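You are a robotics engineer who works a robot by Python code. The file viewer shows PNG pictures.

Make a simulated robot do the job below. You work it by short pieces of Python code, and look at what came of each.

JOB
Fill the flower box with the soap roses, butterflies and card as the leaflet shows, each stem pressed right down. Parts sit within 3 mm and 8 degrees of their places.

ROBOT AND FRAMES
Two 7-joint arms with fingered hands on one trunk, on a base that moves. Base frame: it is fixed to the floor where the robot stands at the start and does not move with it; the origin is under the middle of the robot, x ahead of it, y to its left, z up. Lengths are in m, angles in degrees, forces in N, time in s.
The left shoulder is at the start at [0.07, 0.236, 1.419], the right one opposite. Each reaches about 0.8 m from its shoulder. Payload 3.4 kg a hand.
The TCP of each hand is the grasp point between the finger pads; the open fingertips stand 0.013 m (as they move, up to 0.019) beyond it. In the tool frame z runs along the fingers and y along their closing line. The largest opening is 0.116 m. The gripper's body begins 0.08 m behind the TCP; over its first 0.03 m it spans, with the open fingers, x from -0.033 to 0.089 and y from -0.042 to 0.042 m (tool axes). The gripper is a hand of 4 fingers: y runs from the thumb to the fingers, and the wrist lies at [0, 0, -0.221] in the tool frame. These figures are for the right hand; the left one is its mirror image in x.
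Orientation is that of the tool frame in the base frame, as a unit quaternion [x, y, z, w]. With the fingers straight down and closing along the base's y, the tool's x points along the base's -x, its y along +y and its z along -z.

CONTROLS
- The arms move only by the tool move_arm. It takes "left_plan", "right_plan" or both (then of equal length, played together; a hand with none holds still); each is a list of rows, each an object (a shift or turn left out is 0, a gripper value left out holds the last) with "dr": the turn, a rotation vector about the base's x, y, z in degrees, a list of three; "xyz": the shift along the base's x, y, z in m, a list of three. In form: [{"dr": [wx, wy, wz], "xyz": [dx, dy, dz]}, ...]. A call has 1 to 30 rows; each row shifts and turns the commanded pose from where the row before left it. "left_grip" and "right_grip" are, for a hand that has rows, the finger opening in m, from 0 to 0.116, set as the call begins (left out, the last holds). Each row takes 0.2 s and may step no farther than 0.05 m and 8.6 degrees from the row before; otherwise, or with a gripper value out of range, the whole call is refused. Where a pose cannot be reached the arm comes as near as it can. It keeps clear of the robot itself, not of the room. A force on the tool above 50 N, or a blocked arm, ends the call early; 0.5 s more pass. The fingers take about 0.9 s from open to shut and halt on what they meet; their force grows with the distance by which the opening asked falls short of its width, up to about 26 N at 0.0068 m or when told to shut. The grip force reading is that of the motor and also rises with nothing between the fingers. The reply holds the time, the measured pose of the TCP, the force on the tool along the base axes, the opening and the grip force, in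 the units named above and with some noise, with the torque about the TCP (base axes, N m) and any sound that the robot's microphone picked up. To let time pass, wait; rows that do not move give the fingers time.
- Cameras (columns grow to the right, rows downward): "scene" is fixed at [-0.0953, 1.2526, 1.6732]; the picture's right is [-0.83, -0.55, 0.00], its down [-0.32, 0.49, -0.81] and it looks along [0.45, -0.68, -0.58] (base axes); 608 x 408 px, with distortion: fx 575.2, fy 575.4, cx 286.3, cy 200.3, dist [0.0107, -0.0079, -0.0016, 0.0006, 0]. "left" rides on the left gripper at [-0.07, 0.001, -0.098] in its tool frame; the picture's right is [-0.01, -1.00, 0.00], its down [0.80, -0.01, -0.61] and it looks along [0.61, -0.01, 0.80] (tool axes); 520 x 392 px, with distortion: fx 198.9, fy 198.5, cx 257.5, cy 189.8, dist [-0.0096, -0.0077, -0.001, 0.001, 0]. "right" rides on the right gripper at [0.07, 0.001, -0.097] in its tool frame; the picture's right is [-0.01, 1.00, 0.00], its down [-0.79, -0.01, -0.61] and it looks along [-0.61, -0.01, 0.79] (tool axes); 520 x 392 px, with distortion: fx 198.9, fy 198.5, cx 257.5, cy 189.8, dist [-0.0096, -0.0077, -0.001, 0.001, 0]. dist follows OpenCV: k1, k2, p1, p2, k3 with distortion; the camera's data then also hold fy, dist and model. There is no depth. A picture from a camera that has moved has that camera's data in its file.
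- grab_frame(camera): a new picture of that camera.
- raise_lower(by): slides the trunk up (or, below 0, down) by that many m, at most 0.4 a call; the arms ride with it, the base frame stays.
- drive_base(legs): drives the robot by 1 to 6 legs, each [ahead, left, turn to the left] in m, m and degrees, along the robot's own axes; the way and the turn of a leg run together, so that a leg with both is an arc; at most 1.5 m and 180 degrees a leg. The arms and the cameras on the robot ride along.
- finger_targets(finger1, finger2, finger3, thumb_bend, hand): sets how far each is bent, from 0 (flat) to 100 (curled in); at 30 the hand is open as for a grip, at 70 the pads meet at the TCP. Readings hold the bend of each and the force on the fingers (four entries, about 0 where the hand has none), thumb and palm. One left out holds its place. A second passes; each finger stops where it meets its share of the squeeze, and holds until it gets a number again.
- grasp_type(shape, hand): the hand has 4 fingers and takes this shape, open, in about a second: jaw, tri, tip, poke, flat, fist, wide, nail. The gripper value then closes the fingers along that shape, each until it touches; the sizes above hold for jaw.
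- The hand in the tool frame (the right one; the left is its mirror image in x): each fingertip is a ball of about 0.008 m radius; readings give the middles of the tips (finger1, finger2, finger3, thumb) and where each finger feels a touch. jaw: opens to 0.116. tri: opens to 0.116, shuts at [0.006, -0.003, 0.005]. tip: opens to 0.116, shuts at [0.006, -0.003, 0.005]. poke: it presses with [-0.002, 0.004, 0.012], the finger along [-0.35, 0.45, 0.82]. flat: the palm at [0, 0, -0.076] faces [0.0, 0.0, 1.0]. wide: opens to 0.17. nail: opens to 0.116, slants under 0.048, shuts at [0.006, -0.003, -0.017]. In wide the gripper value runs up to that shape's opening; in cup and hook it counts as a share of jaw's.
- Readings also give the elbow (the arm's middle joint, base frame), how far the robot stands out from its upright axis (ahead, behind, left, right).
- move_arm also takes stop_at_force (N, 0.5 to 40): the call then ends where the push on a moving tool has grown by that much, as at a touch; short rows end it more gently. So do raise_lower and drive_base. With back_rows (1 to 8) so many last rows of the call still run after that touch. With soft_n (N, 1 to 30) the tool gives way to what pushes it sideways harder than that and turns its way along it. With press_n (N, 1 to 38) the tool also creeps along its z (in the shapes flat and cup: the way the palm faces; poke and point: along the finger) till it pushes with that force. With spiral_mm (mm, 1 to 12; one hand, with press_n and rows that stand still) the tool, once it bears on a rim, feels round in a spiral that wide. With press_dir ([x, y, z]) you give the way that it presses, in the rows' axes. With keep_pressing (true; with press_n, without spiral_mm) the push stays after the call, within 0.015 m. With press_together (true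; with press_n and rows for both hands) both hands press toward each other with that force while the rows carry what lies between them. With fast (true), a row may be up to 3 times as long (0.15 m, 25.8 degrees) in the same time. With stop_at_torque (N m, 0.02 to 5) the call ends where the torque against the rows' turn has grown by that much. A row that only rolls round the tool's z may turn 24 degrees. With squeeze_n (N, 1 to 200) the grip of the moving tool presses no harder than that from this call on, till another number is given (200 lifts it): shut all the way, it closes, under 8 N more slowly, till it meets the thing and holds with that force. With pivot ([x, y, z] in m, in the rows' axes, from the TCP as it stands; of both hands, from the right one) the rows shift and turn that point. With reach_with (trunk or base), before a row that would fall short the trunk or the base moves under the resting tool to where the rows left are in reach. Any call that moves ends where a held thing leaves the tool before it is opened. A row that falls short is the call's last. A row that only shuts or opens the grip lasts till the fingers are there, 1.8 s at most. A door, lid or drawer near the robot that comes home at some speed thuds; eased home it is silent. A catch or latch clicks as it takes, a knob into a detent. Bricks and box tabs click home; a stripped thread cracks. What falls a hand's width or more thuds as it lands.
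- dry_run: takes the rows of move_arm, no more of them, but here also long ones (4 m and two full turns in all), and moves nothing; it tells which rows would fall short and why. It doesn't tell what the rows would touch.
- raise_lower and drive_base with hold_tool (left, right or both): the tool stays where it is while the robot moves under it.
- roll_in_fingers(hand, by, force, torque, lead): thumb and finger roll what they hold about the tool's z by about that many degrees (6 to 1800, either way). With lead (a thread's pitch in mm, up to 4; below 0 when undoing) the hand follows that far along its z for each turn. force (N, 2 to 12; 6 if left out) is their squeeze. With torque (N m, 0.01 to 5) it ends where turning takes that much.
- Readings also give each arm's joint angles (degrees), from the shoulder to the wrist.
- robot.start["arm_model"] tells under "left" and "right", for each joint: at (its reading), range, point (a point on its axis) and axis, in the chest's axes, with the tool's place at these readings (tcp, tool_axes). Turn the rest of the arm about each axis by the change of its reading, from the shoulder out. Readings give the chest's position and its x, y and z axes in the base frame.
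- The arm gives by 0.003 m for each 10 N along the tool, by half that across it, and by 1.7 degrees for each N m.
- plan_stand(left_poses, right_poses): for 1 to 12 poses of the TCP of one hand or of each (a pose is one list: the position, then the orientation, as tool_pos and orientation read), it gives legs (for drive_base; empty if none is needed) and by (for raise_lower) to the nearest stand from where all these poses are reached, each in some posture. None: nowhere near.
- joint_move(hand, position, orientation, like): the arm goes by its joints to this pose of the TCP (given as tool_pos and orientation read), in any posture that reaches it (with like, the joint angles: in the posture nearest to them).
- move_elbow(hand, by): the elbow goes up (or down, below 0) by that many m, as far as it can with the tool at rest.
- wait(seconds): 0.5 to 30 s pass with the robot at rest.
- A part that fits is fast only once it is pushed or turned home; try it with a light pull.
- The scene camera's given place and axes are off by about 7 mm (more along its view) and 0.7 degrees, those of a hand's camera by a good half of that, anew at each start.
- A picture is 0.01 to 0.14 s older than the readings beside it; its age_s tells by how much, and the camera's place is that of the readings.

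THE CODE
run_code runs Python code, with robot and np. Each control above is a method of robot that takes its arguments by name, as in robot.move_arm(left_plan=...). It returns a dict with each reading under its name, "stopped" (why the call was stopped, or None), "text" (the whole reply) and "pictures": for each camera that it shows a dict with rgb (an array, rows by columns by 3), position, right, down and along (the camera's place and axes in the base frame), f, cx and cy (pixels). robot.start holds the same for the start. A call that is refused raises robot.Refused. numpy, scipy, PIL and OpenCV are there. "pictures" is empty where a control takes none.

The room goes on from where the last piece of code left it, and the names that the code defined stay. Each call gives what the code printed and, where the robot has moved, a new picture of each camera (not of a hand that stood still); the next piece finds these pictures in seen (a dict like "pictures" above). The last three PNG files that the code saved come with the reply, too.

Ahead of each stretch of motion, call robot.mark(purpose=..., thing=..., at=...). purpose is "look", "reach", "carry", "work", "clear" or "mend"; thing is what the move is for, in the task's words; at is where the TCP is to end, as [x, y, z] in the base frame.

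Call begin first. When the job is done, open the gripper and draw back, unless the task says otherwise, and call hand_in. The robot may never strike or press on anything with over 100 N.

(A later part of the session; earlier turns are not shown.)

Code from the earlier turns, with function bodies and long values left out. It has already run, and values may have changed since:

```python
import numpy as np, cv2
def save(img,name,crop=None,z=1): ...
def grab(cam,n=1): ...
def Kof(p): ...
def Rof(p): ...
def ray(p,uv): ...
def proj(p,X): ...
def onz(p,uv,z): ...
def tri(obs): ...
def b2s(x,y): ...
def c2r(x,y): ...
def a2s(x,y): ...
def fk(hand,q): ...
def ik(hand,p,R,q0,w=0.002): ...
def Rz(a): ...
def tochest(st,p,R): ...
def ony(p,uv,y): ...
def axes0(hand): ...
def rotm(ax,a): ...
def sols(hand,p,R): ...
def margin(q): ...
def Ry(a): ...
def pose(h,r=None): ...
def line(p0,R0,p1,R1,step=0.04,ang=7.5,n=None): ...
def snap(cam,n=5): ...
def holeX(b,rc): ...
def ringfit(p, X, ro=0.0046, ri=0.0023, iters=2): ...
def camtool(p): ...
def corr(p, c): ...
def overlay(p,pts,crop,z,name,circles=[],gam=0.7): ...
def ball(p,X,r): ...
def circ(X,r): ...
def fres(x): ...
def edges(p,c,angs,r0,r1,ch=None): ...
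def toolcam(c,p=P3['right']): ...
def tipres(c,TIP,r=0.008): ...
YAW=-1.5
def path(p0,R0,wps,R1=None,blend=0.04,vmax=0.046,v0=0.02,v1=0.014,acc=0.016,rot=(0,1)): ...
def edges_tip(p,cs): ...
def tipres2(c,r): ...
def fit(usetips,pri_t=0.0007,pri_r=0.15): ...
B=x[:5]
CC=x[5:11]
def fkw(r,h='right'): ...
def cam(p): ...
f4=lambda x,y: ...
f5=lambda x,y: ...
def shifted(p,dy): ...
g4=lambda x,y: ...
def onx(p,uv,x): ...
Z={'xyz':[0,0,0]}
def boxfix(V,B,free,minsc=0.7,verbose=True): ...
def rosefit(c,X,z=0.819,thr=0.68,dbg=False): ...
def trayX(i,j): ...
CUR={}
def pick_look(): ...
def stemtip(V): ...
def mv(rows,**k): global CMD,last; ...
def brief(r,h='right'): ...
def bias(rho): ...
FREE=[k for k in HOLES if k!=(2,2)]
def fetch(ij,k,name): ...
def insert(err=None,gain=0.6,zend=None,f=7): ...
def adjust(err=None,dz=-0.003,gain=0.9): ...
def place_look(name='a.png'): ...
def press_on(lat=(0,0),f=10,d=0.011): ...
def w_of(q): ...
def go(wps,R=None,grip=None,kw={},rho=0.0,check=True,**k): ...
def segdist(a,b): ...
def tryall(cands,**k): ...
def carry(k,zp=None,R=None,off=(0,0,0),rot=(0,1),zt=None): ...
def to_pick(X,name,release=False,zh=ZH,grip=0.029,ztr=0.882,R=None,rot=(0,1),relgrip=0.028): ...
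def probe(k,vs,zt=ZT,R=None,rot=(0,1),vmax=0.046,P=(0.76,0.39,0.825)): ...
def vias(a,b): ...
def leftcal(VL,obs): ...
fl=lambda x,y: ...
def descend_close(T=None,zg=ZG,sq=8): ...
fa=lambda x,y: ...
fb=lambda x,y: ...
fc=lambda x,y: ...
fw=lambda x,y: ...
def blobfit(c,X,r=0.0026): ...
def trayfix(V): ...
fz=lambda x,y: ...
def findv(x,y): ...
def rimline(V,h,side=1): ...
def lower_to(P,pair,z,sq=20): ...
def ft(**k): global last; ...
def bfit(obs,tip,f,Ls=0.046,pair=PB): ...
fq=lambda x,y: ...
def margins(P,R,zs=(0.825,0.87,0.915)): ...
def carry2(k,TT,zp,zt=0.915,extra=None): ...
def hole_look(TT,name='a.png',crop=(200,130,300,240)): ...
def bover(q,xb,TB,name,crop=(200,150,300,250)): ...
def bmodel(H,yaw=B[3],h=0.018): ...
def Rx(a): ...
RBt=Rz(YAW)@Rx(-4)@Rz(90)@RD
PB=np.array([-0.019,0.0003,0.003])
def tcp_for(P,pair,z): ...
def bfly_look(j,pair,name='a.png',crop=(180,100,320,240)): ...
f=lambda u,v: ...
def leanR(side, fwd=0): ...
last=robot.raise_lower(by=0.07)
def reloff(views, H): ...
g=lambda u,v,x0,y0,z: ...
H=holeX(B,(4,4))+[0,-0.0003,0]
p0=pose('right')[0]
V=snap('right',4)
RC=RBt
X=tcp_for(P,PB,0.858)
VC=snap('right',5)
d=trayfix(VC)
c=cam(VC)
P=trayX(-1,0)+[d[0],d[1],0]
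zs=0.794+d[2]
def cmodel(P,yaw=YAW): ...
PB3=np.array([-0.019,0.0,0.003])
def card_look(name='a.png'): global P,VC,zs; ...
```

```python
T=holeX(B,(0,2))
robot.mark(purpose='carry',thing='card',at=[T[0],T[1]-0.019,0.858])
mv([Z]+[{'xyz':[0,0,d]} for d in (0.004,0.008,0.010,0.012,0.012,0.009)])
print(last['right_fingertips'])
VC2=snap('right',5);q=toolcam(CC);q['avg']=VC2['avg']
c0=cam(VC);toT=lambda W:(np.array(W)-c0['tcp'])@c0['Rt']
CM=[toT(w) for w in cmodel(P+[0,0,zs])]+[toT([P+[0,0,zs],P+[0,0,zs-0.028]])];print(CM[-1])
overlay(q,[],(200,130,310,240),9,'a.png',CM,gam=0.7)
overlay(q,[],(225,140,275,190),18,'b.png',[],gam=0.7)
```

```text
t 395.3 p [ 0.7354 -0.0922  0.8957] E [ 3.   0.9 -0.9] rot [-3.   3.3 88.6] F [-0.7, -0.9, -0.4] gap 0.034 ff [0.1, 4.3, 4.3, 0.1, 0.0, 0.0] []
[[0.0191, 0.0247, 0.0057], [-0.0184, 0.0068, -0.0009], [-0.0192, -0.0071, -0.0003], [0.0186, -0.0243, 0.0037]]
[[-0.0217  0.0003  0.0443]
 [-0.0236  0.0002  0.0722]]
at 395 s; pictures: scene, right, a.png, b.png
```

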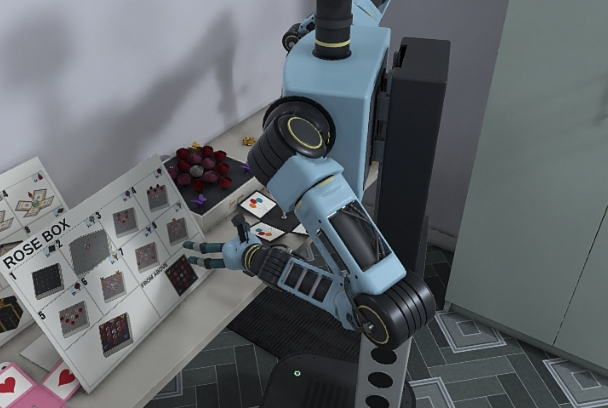

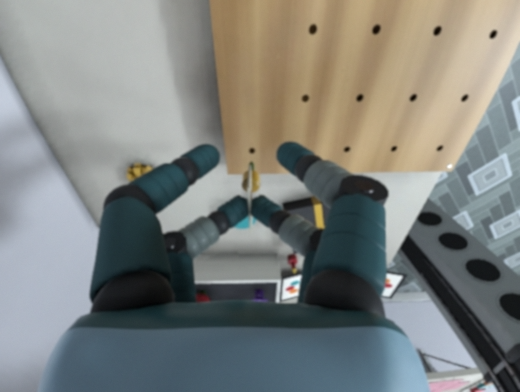

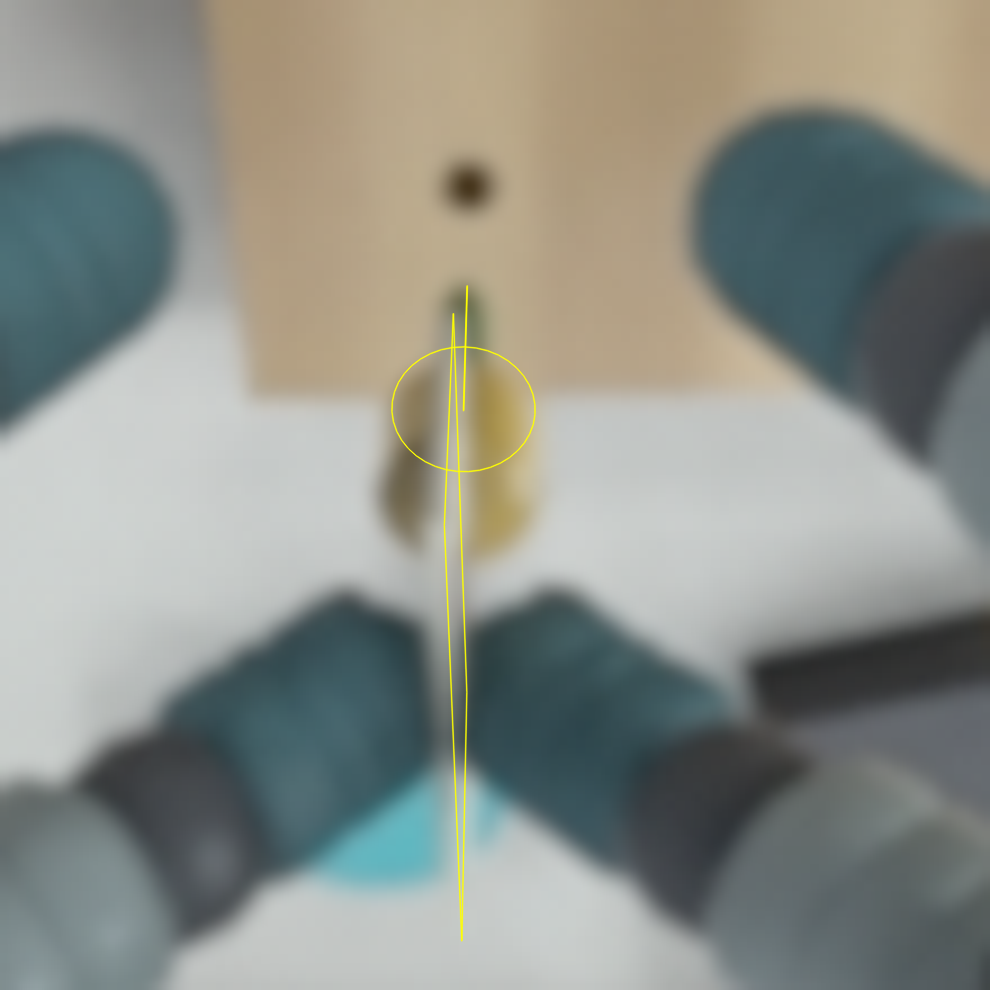

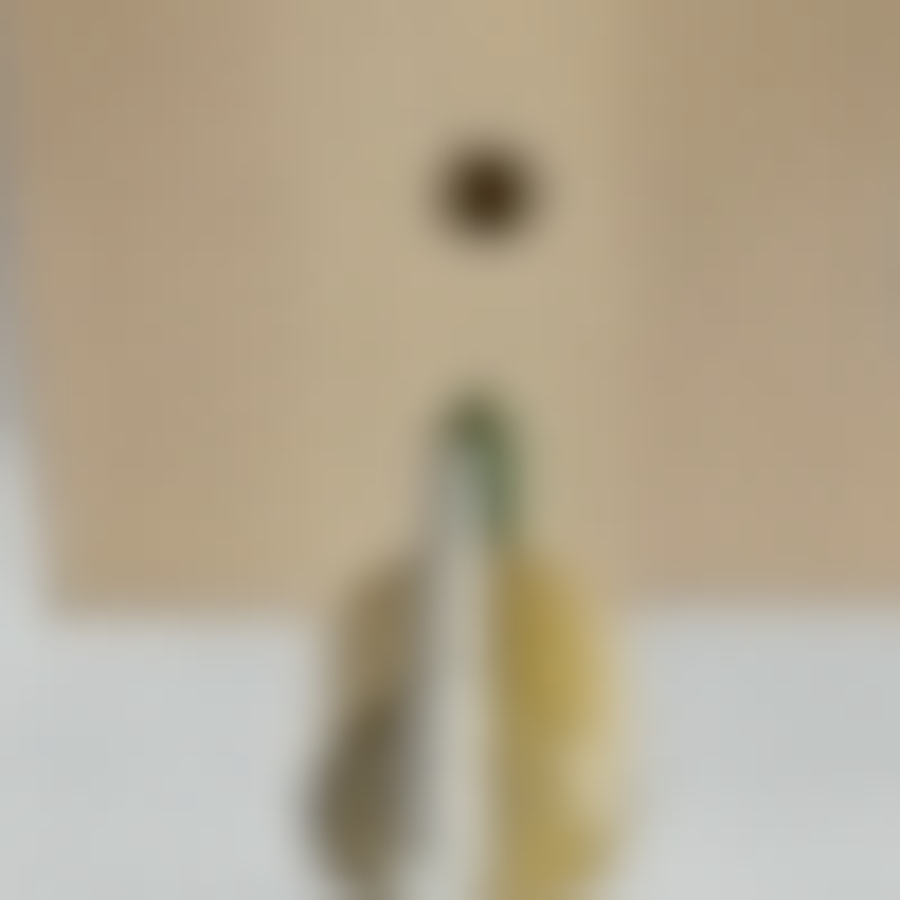

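```python
TT=onz(toolcam(CC),g(475,388,225,140,18),0.0718)[0];print(TT)
T=holeX(B,(0,2))-RC@TT;print(T)
print(margins(T[:2],RC,zs=(0.848,0.86,0.88,0.895,0.935)))
for v in [(0.80,-0.03),(0.85,0.1),(0.9,0.2),(0.936,0.28),(0.936,0.30),(0.96,0.27)]: print(v,margins(v,RC,zs=(0.935,)))
print(last['right_joint angles'])
```

```text
[-0.0231 -0.0003  0.0718]
[0.9347 0.2525 0.8857]
[[44, -9], [43, -9], [41, -5], [39, -5], [36, -1]]
(0.8, -0.03) [[21, 38]]
(0.85, 0.1) [[34, 29]]
(0.9, 0.2) [[37, 9]]
(0.936, 0.28) [[36, -3]]
(0.936, 0.3) [[35, -4]]
(0.96, 0.27) [[35, -5]]
[34.1, 115.5, -74.7, 107.9, -82.7, 50.2, 14.2]
at 395 s; pictures: none, as the robot has not moved
```

```python
k=(0,2);CUR['k']=k;H=holeX(B,k);p0=pose('right')[0]
wps=[[p0[0]+0.01,p0[1],0.936],[T[0],T[1],0.938],[T[0],T[1],0.897]]
r=go(wps,R=RC,blend=[(0.04,0.09),(0.06,0.024)],v0=0.012,acc=0.012,v1=0.008);print('   q',np.round(r['right_joint angles']))
print(robot.dry_run(right_plan=[{'xyz':[0,0,-0.005]}]*10)['text'][:150].split('\n')[0])
hole_look(TT,'a.png',crop=(195,110,305,230))
L=snap('left',3);u=proj(L,H)[0];print(u);cl=(int(u[0])-45,max(0,int(u[1])-55),int(u[0])+45,int(u[1])+25);save(L['rgb'],'b.png',crop=cl,z=10)
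S=snap('scene',3);save(S['rgb'],'c.png',crop=(140,90,260,210),z=8)
```

```text
t 398.5 p [0.9354 0.2535 0.8946] E [-0.7  0.5  1.9] rot [-2.8  3.6 88.4] F [0.8, 0.4, 0.4] gap 0.0341 ff [0.1, 3.9, 4.1, 0.0, 0.1, 0.0] []
   q [  56.   42.  -57.   75. -118.   95.   45.]
every row is in reach
   (0, 2) [ 1.9 -0.5] 0.85
tip-hole [-1.7  1.6  9. ]
[322.2515  57.4189]
at 398 s; pictures: scene, right, a.png, b.png, c.png
```

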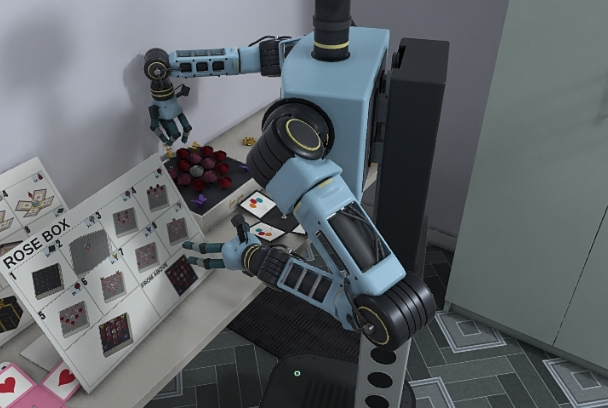

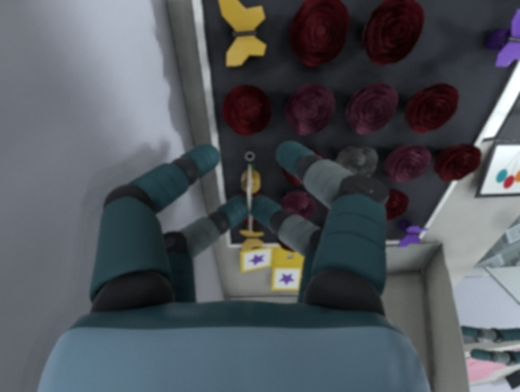

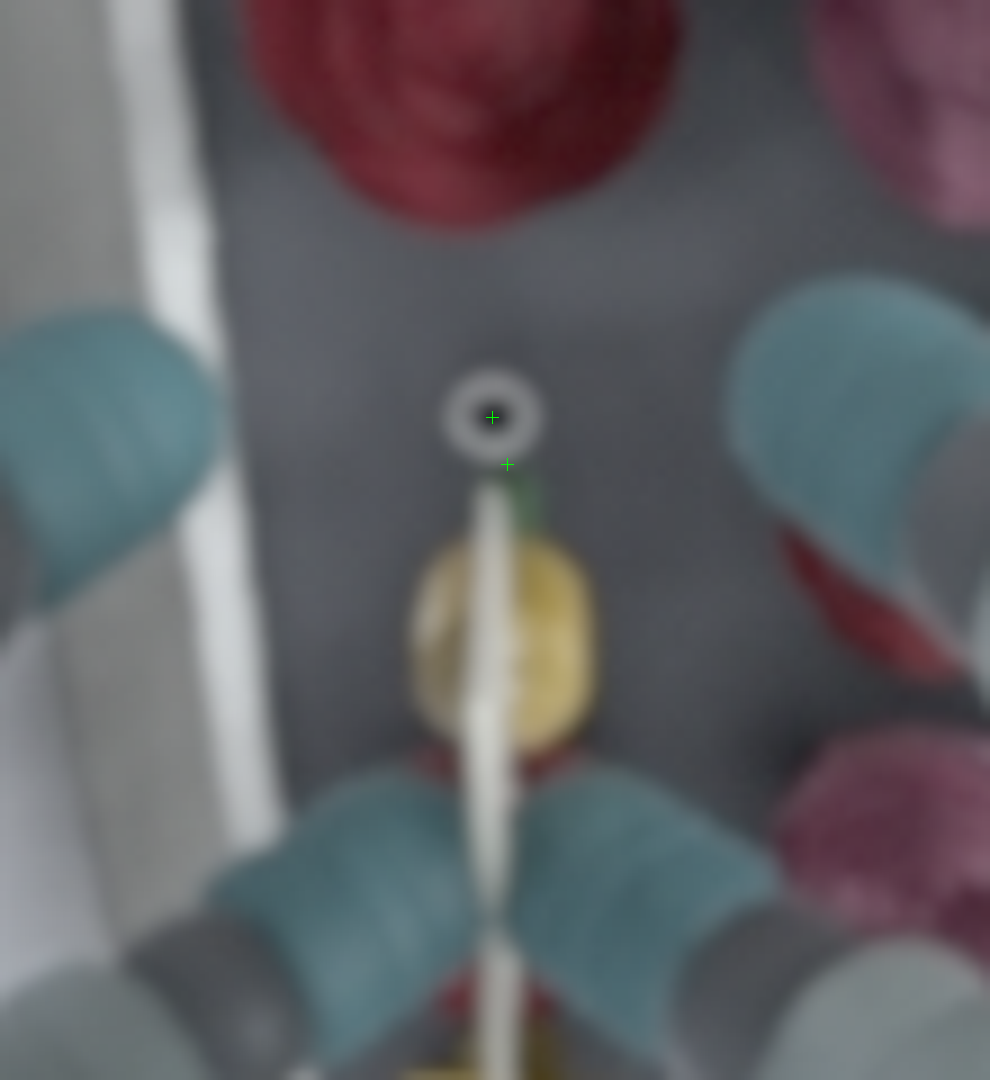

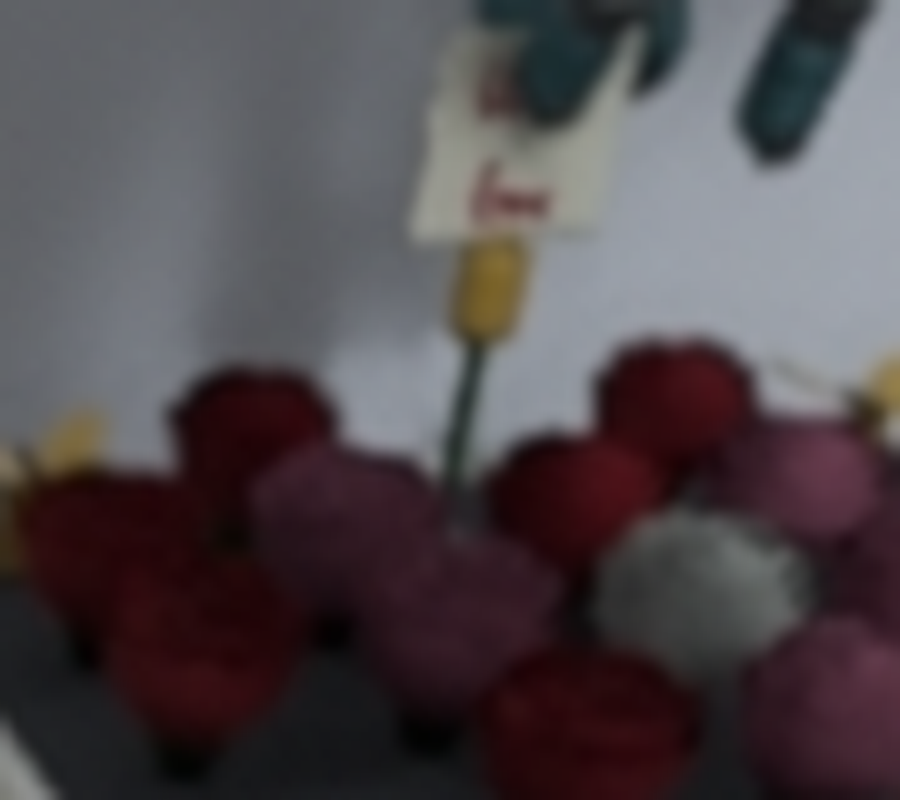

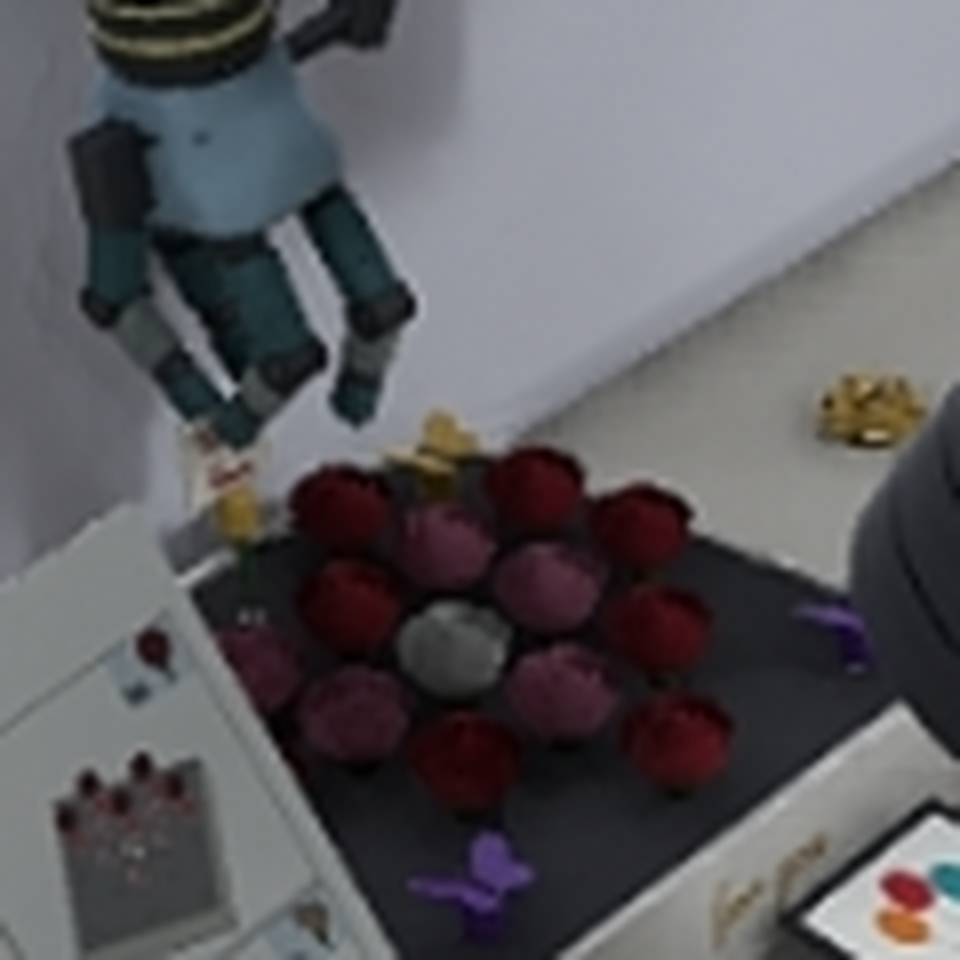

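```python
e=CUR['err'].copy();H=CUR['H'].copy()
mv([{'xyz':[-e[0]*0.7,-e[1]*0.7,-0.003]},{'xyz':[-e[0]*0.3,-e[1]*0.3,-0.003]}],stop_at_force=3)
hole_look(TT,'a.png',crop=(220,130,280,195))
overlay(cam(CUR['Vh']),[],(225,140,275,190),18,'b.png',[],gam=0.6)
S=snap('scene',5);save(S['rgb'],'c.png',crop=(150,135,195,180),z=20)
```

```text
t 399.3 p [0.9352 0.2531 0.8901] E [ 1.2 -0.7  0.4] rot [-2.8  3.6 88.4] F [1.2, -0.3, 0.2] gap 0.0341 ff [0.0, 4.0, 4.0, 0.0, 0.0, 0.0] []
tip-hole [-0.2  0.7  4.5]
at 399 s; pictures: scene, right, a.png, b.png, c.png
```

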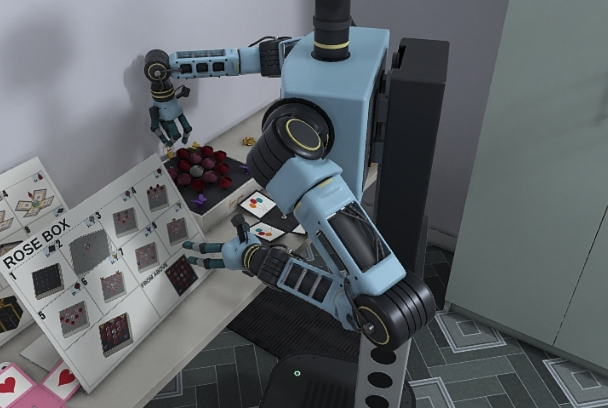

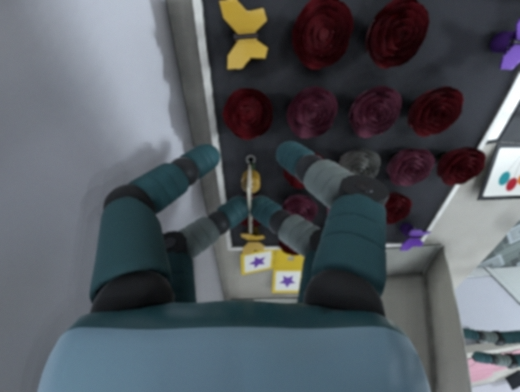

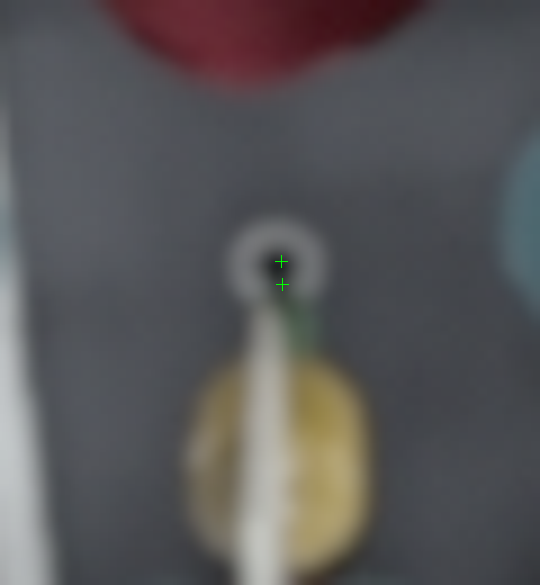

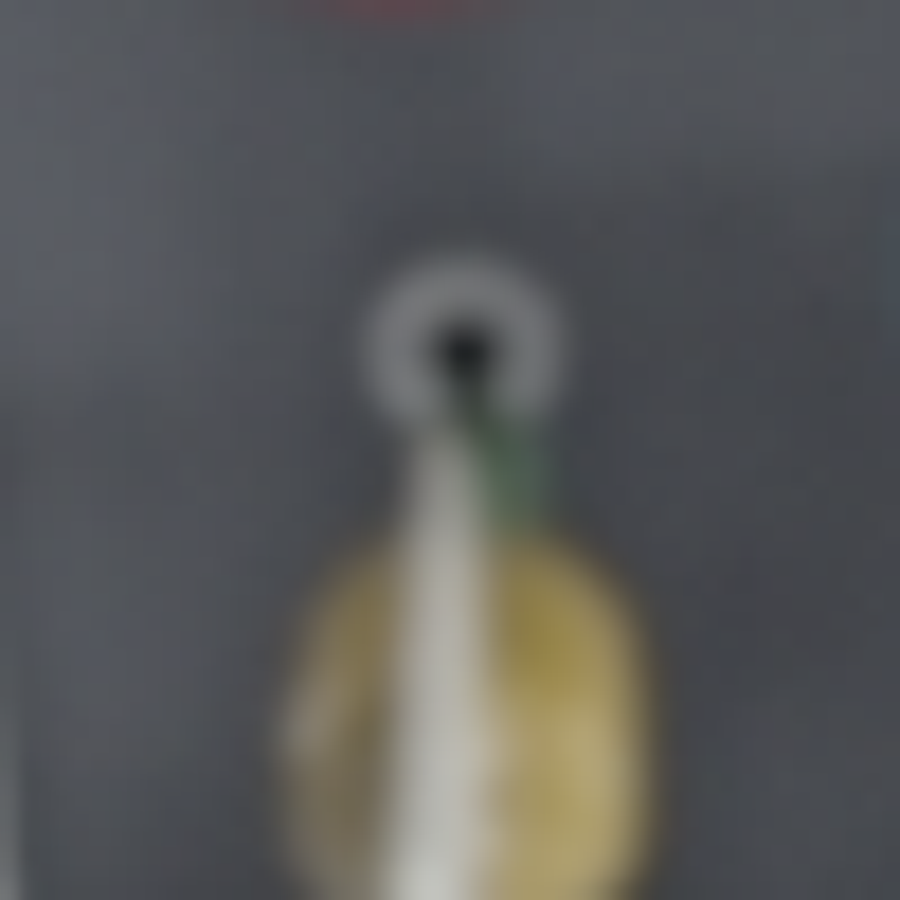

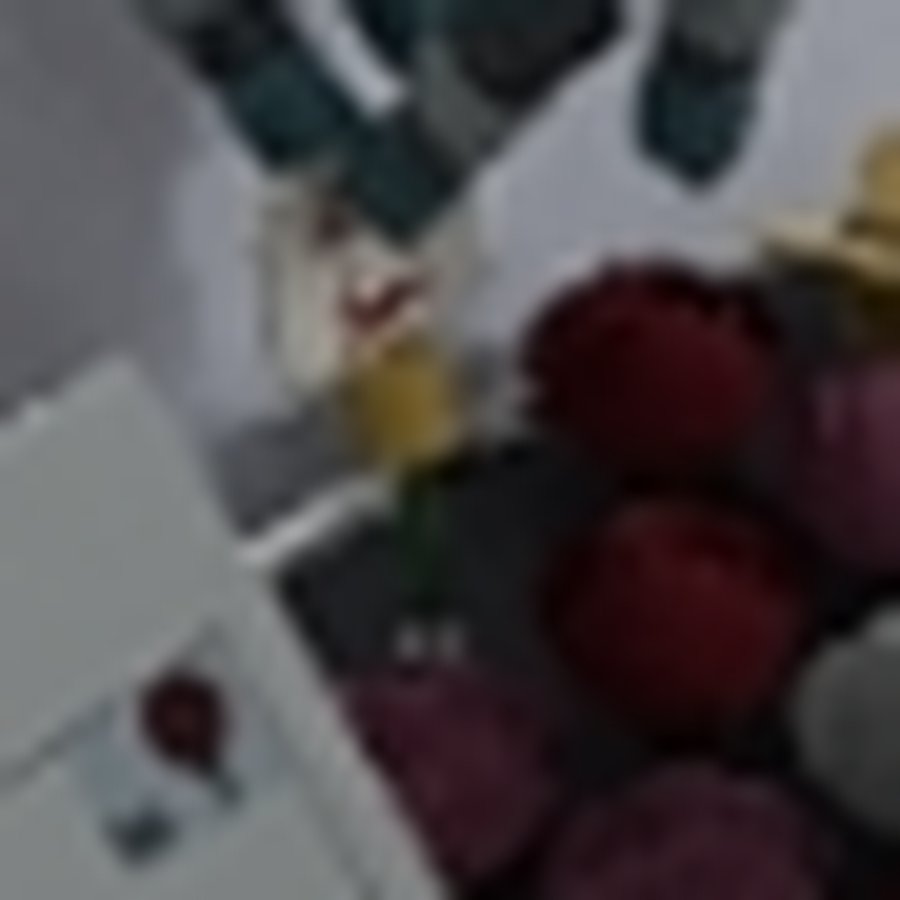

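```python
mv([{'xyz':[0.0003,-0.0004,-0.003]}]+[{'xyz':[0,0,-0.003]}]*7,stop_at_force=4)
print(last['right_fingertips'],last['right_touch'])
V=snap('right',4);c=cam(V)
h=c['tcp'][2]+(c['Rt']@np.array([-0.0217,0,0.0443]))[2]-B[2];print('post bottom above surface',h)
overlay(c,[],(190,130,320,260),7,'a.png',cmodel(H+[-0.001,0,h]),gam=0.7)
L=snap('left',3);save(L['rgb'],'b.png',crop=cl,z=10)
```

```text
t 401.3 p [0.9372 0.2542 0.8645] E [-0.5 -2.2  2. ] rot [-2.8  3.6 88.4] F [-0.2, -0.4, -0.1] gap 0.0341 ff [0.0, 4.1, 4.0, 0.0, 0.0, 0.0] []
[[0.0191, 0.0247, 0.0057], [-0.0184, 0.0068, -0.0009], [-0.0192, -0.0071, -0.0003], [0.0186, -0.0243, 0.0037]] [None, [-0.0189, 0.002, -0.0012], [-0.0195, -0.0012, -0.0013], None]
post bottom above surface 0.006427184776403916
at 401 s; pictures: scene, right, a.png, b.png
```

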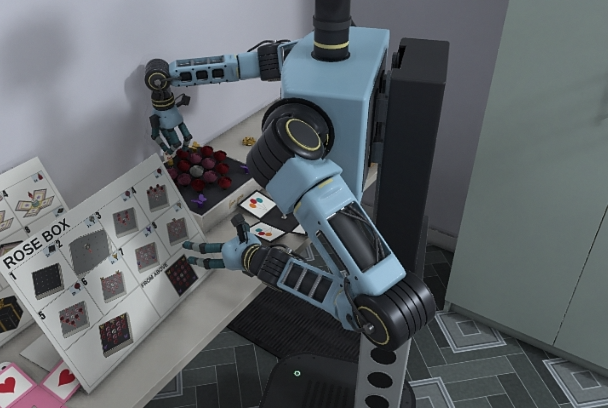

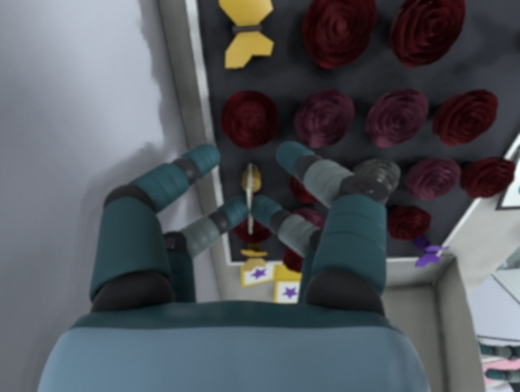

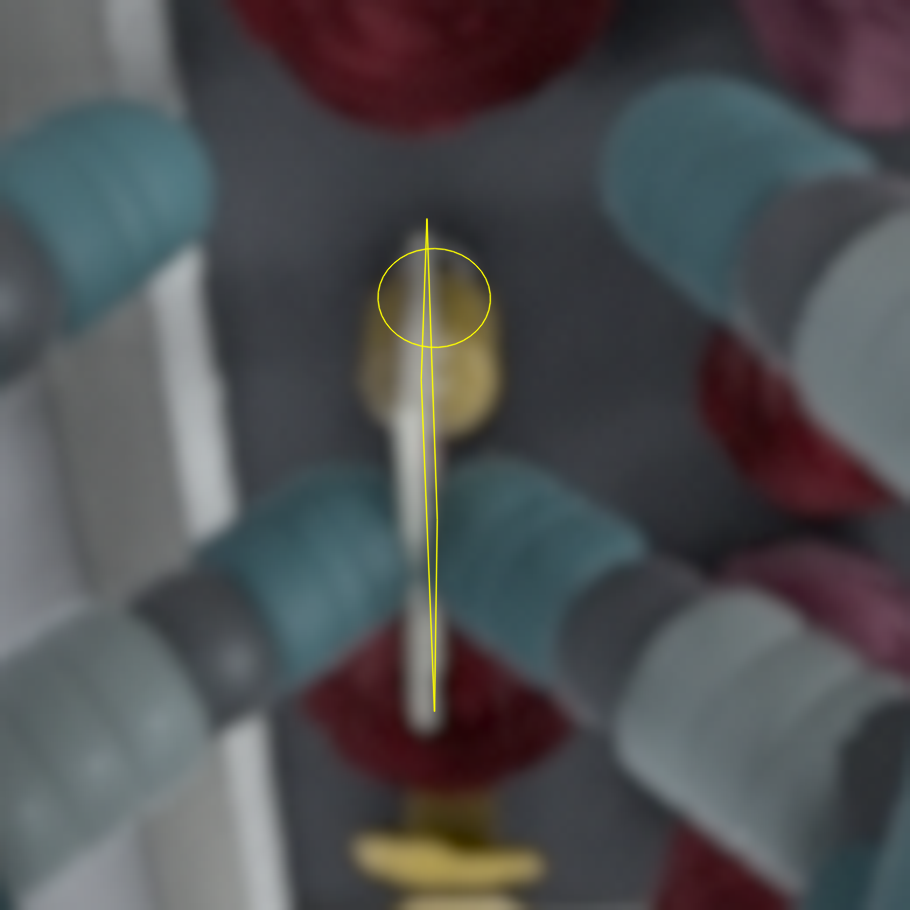

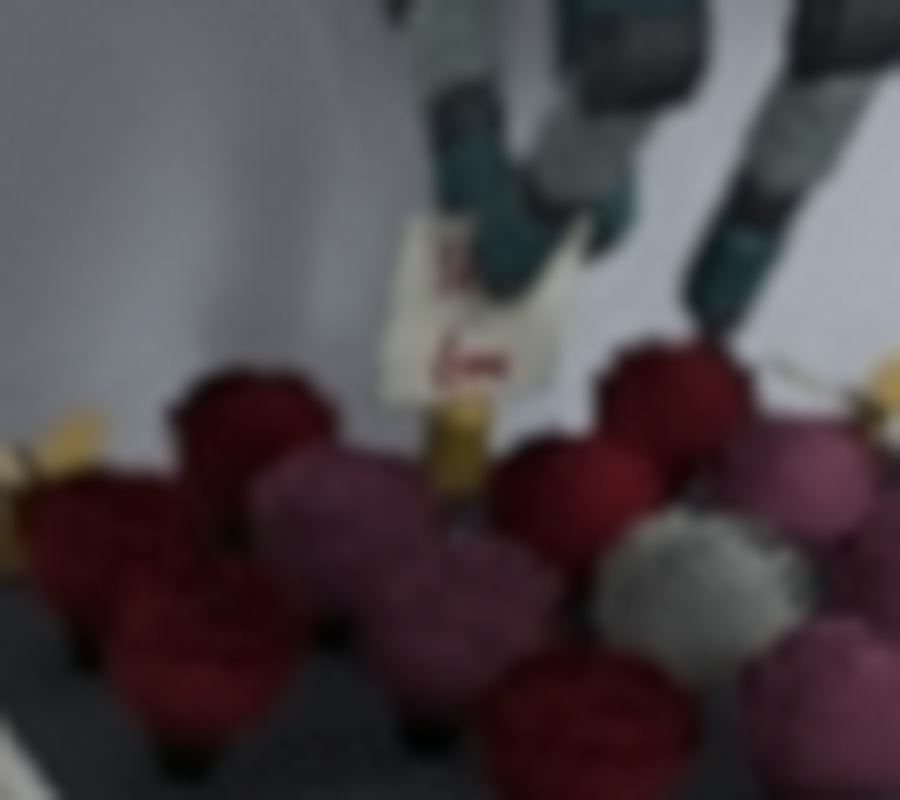

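```python
robot.mark(purpose='work',thing='card',at=[0.937,0.253,0.859])
r=mv([{'xyz':[-0.0004,-0.0008,0]},Z,Z,Z,Z],right_grip=0,squeeze_n=22)
print(r['right_fingertips'],r['right_touch'])
V=snap('right',4);c=cam(V)
overlay(c,[],(190,130,320,260),7,'a.png',cmodel(H+[-0.001,0,0.002]),gam=0.7)
L=snap('left',3);save(L['rgb'],'b.png',crop=cl,z=10)
```

```text
t 403.7 p [0.9355 0.2529 0.8651] E [ 0.8 -1.7  1.4] rot [-2.8  3.6 88.4] F [0.8, -0.5, -0.8] gap 0.0001 ff [0.1, 14.8, 14.8, 0.0, 0.0, 0.0] []
[[0.0197, 0.0058, 0.0044], [-0.0191, 0.0059, 0.0007], [-0.0192, -0.0052, 0.0005], [0.019, -0.0032, 0.0038]] [None, [-0.0187, 0.001, 0.0002], [-0.0196, -0.0004, 0.0017], None]
at 404 s; pictures: scene, right, a.png, b.png
```

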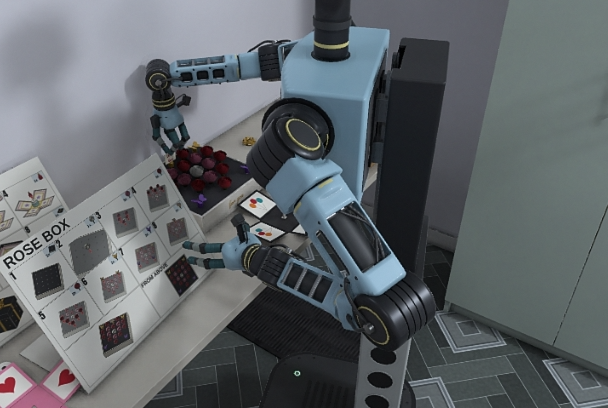

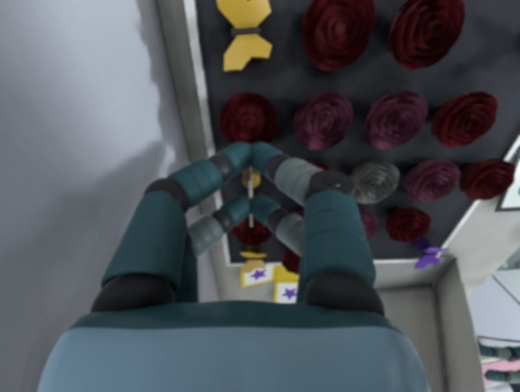

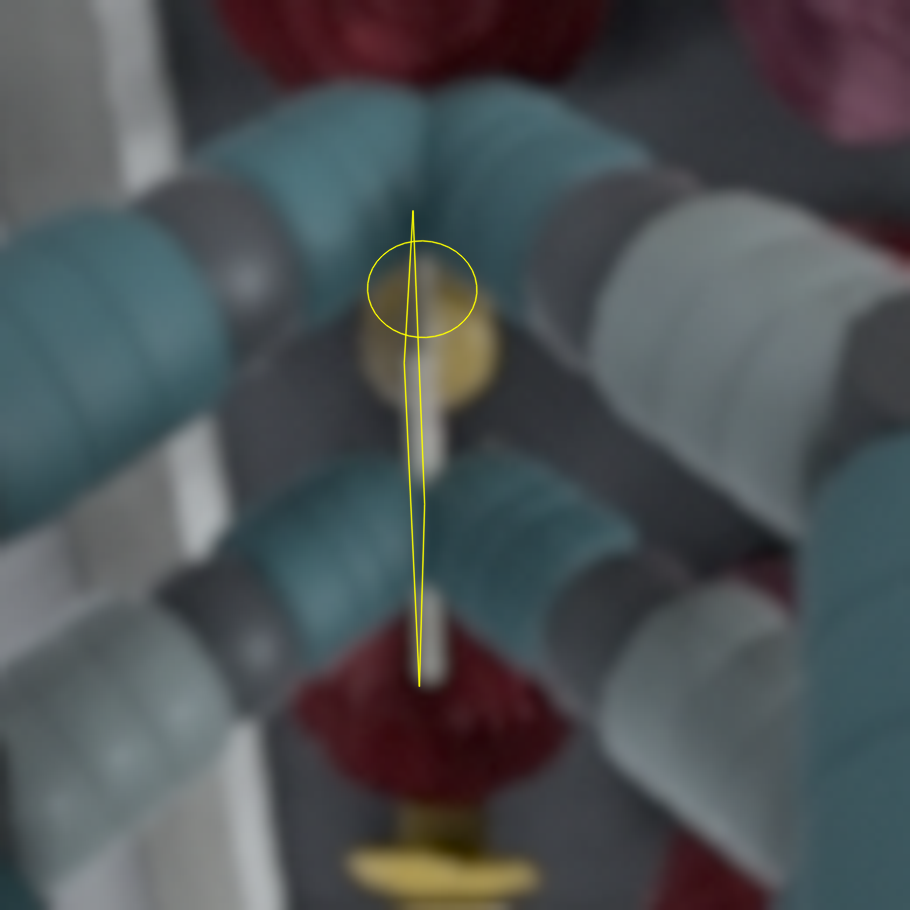

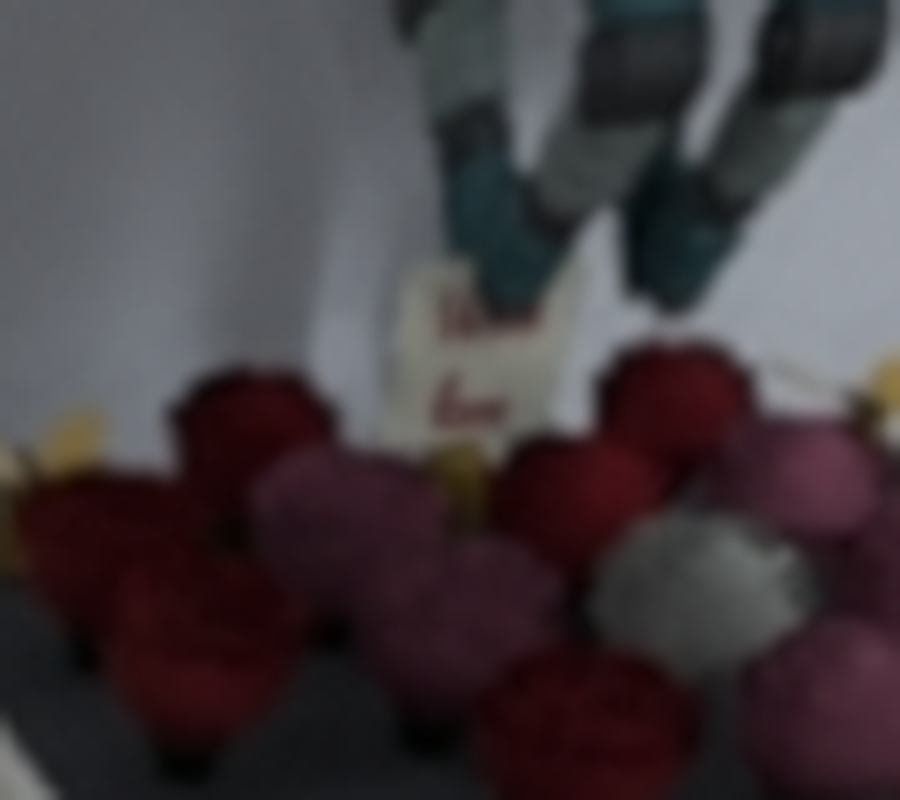

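```python
r=mv([{'xyz':[0,0,-0.003]}]*4,stop_at_force=15)
print(r['stopped'],[l for l in r['text'].split('\n') if 'heard' in l], r['right_fingertips'],r['right_touch'])
V=snap('right',4);c=cam(V)
overlay(c,[],(190,130,320,260),7,'a.png',cmodel(H+[-0.001,0,0.0]),gam=0.7)
L=snap('left',3);save(L['rgb'],'b.png',crop=cl,z=10)
```

```text
t 405.3 p [0.9363 0.2528 0.8613] E [ 0.  -1.6  0. ] rot [-2.7  2.8 88.5] F [-1.8, -1.9, 3.7] gap 0.0004 ff [0.1, 17.5, 15.7, 0.0, 0.0, 0.1] ['heard: snap', 'stopped in row 4 (right hand): the force on the tool changed']
stopped in row 4 (right hand): the force on the tool changed by as much as was asked; the commanded pose now lies on the row's line, as far along as the tool got ['heard: snap'] [[0.0197, 0.0058, 0.0044], [-0.0191, 0.0059, 0.0007], [-0.0194, -0.0049, 0.0002], [0.019, -0.0032, 0.0038]] [None, [-0.0192, 0.0011, 0.0021], [-0.0186, 0.0001, 0.0], None]
at 405 s; pictures: scene, a.png, b.png
```

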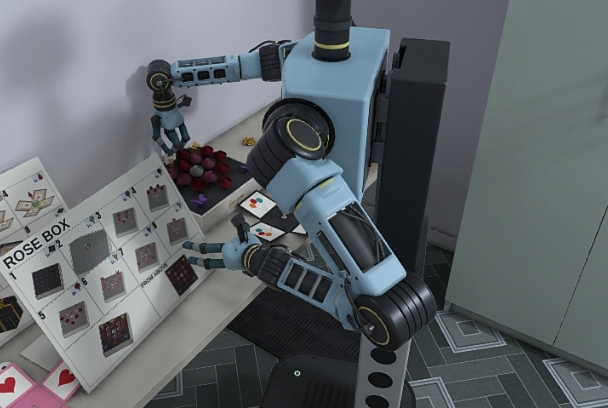

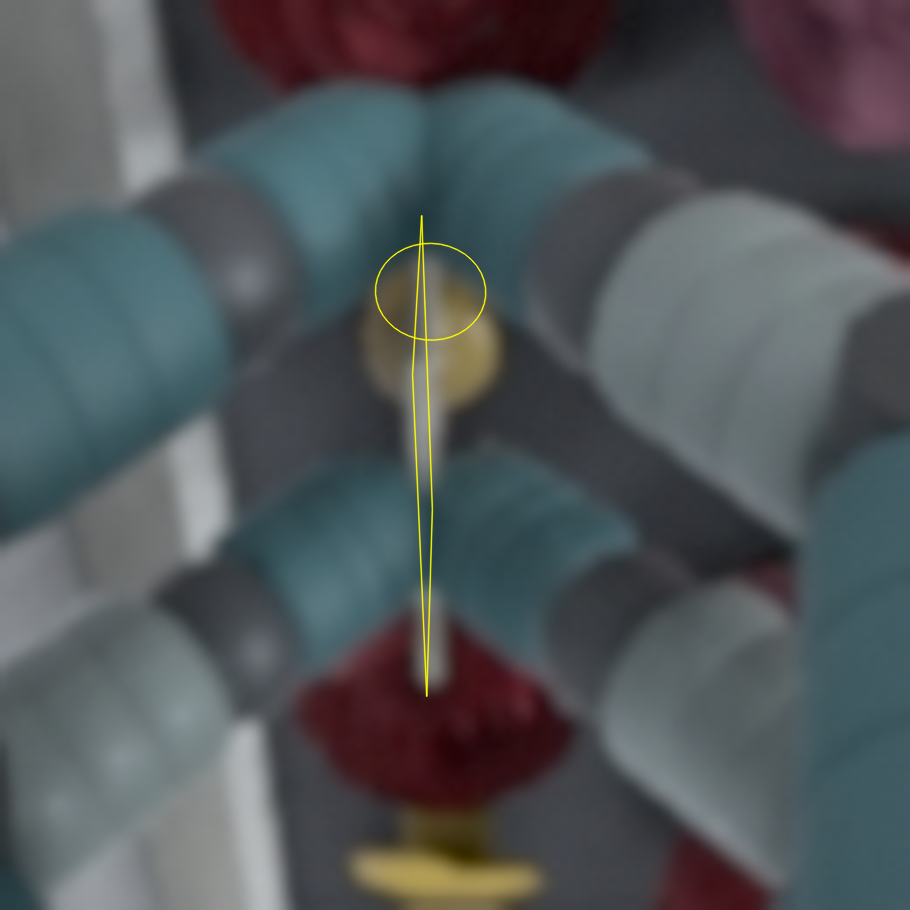

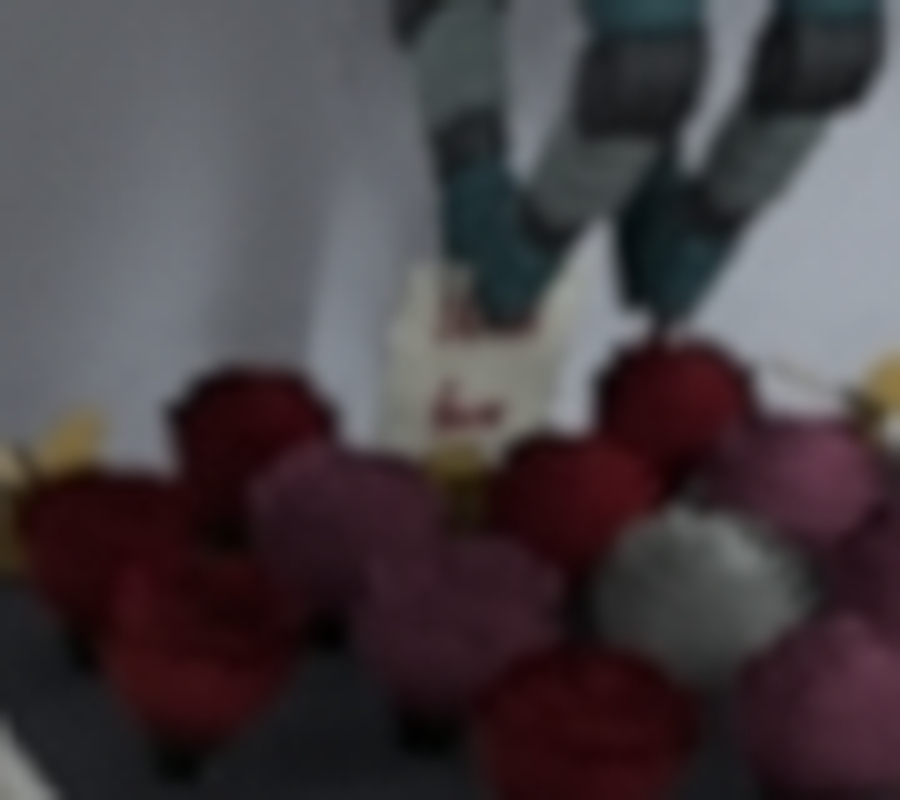

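```python
FREE.remove((0,2))
robot.mark(purpose='clear',thing='card',at=[0.78,0.24,1.0])
mv([{'xyz':[0,0,0.002]}],right_grip=0.028,squeeze_n=200)
print(last['right_fingertips'])
assert max(last['right_finger forces'])<1
p0=pose('right')[0]
go([[p0[0],p0[1],0.905],[0.895,p0[1],0.935]],R=RC,blend=[(0.012,0.03)],v0=0.012,acc=0.012,v1=0.025)
go([[0.78,0.24,1.0]],R=RC,grip=0.116,v0=0.025,acc=0.012,v1=0.01)
print(np.round(last['right_joint angles']))
VF=snap('right',6);c=cam(VF)
overlay(c,[],(90,0,410,250),3.6,'a.png',[],gam=0.7)
L=snap('left',4);overlay(L,[],(260,20,460,150),5,'b.png',[],gam=0.7)
S=snap('scene',4);save(S['rgb'],'c.png',crop=(150,120,270,230),z=8)
```

```text
t 406.7 p [0.936  0.2524 0.8611] E [ 0.3 -1.2  2.2] rot [-2.9  3.6 88.4] F [-0.2, -1.1, 0.5] gap 0.028 ff [0.0, 0.0, 0.0, 0.0, 0.0, 0.1] []
[[0.0187, 0.022, 0.005], [-0.0187, 0.0227, 0.0048], [-0.0194, -0.0218, 0.0047], [0.0193, -0.022, 0.004]]
t 408.0 p [0.8925 0.2538 0.9319] E [2.5 0.1 2.6] rot [-3.3  2.7 88.5] F [0.0, -0.3, 1.0] gap 0.0281 ff [0.0, 0.0, 0.0, 0.0, 0.0, 0.0] []
t 409.6 p [0.7786 0.242  0.9982] E [ 1.4 -0.5  1.3] rot [-2.9  3.3 88.6] F [-0.4, 0.2, -0.8] gap 0.1158 ff [0.1, 0.0, 0.1, 0.0, 0.0, 0.1] []
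[  54.   65.  -51.  124. -100.  106.   72.]
at 410 s; pictures: scene, right, a.png, b.png, c.png
```

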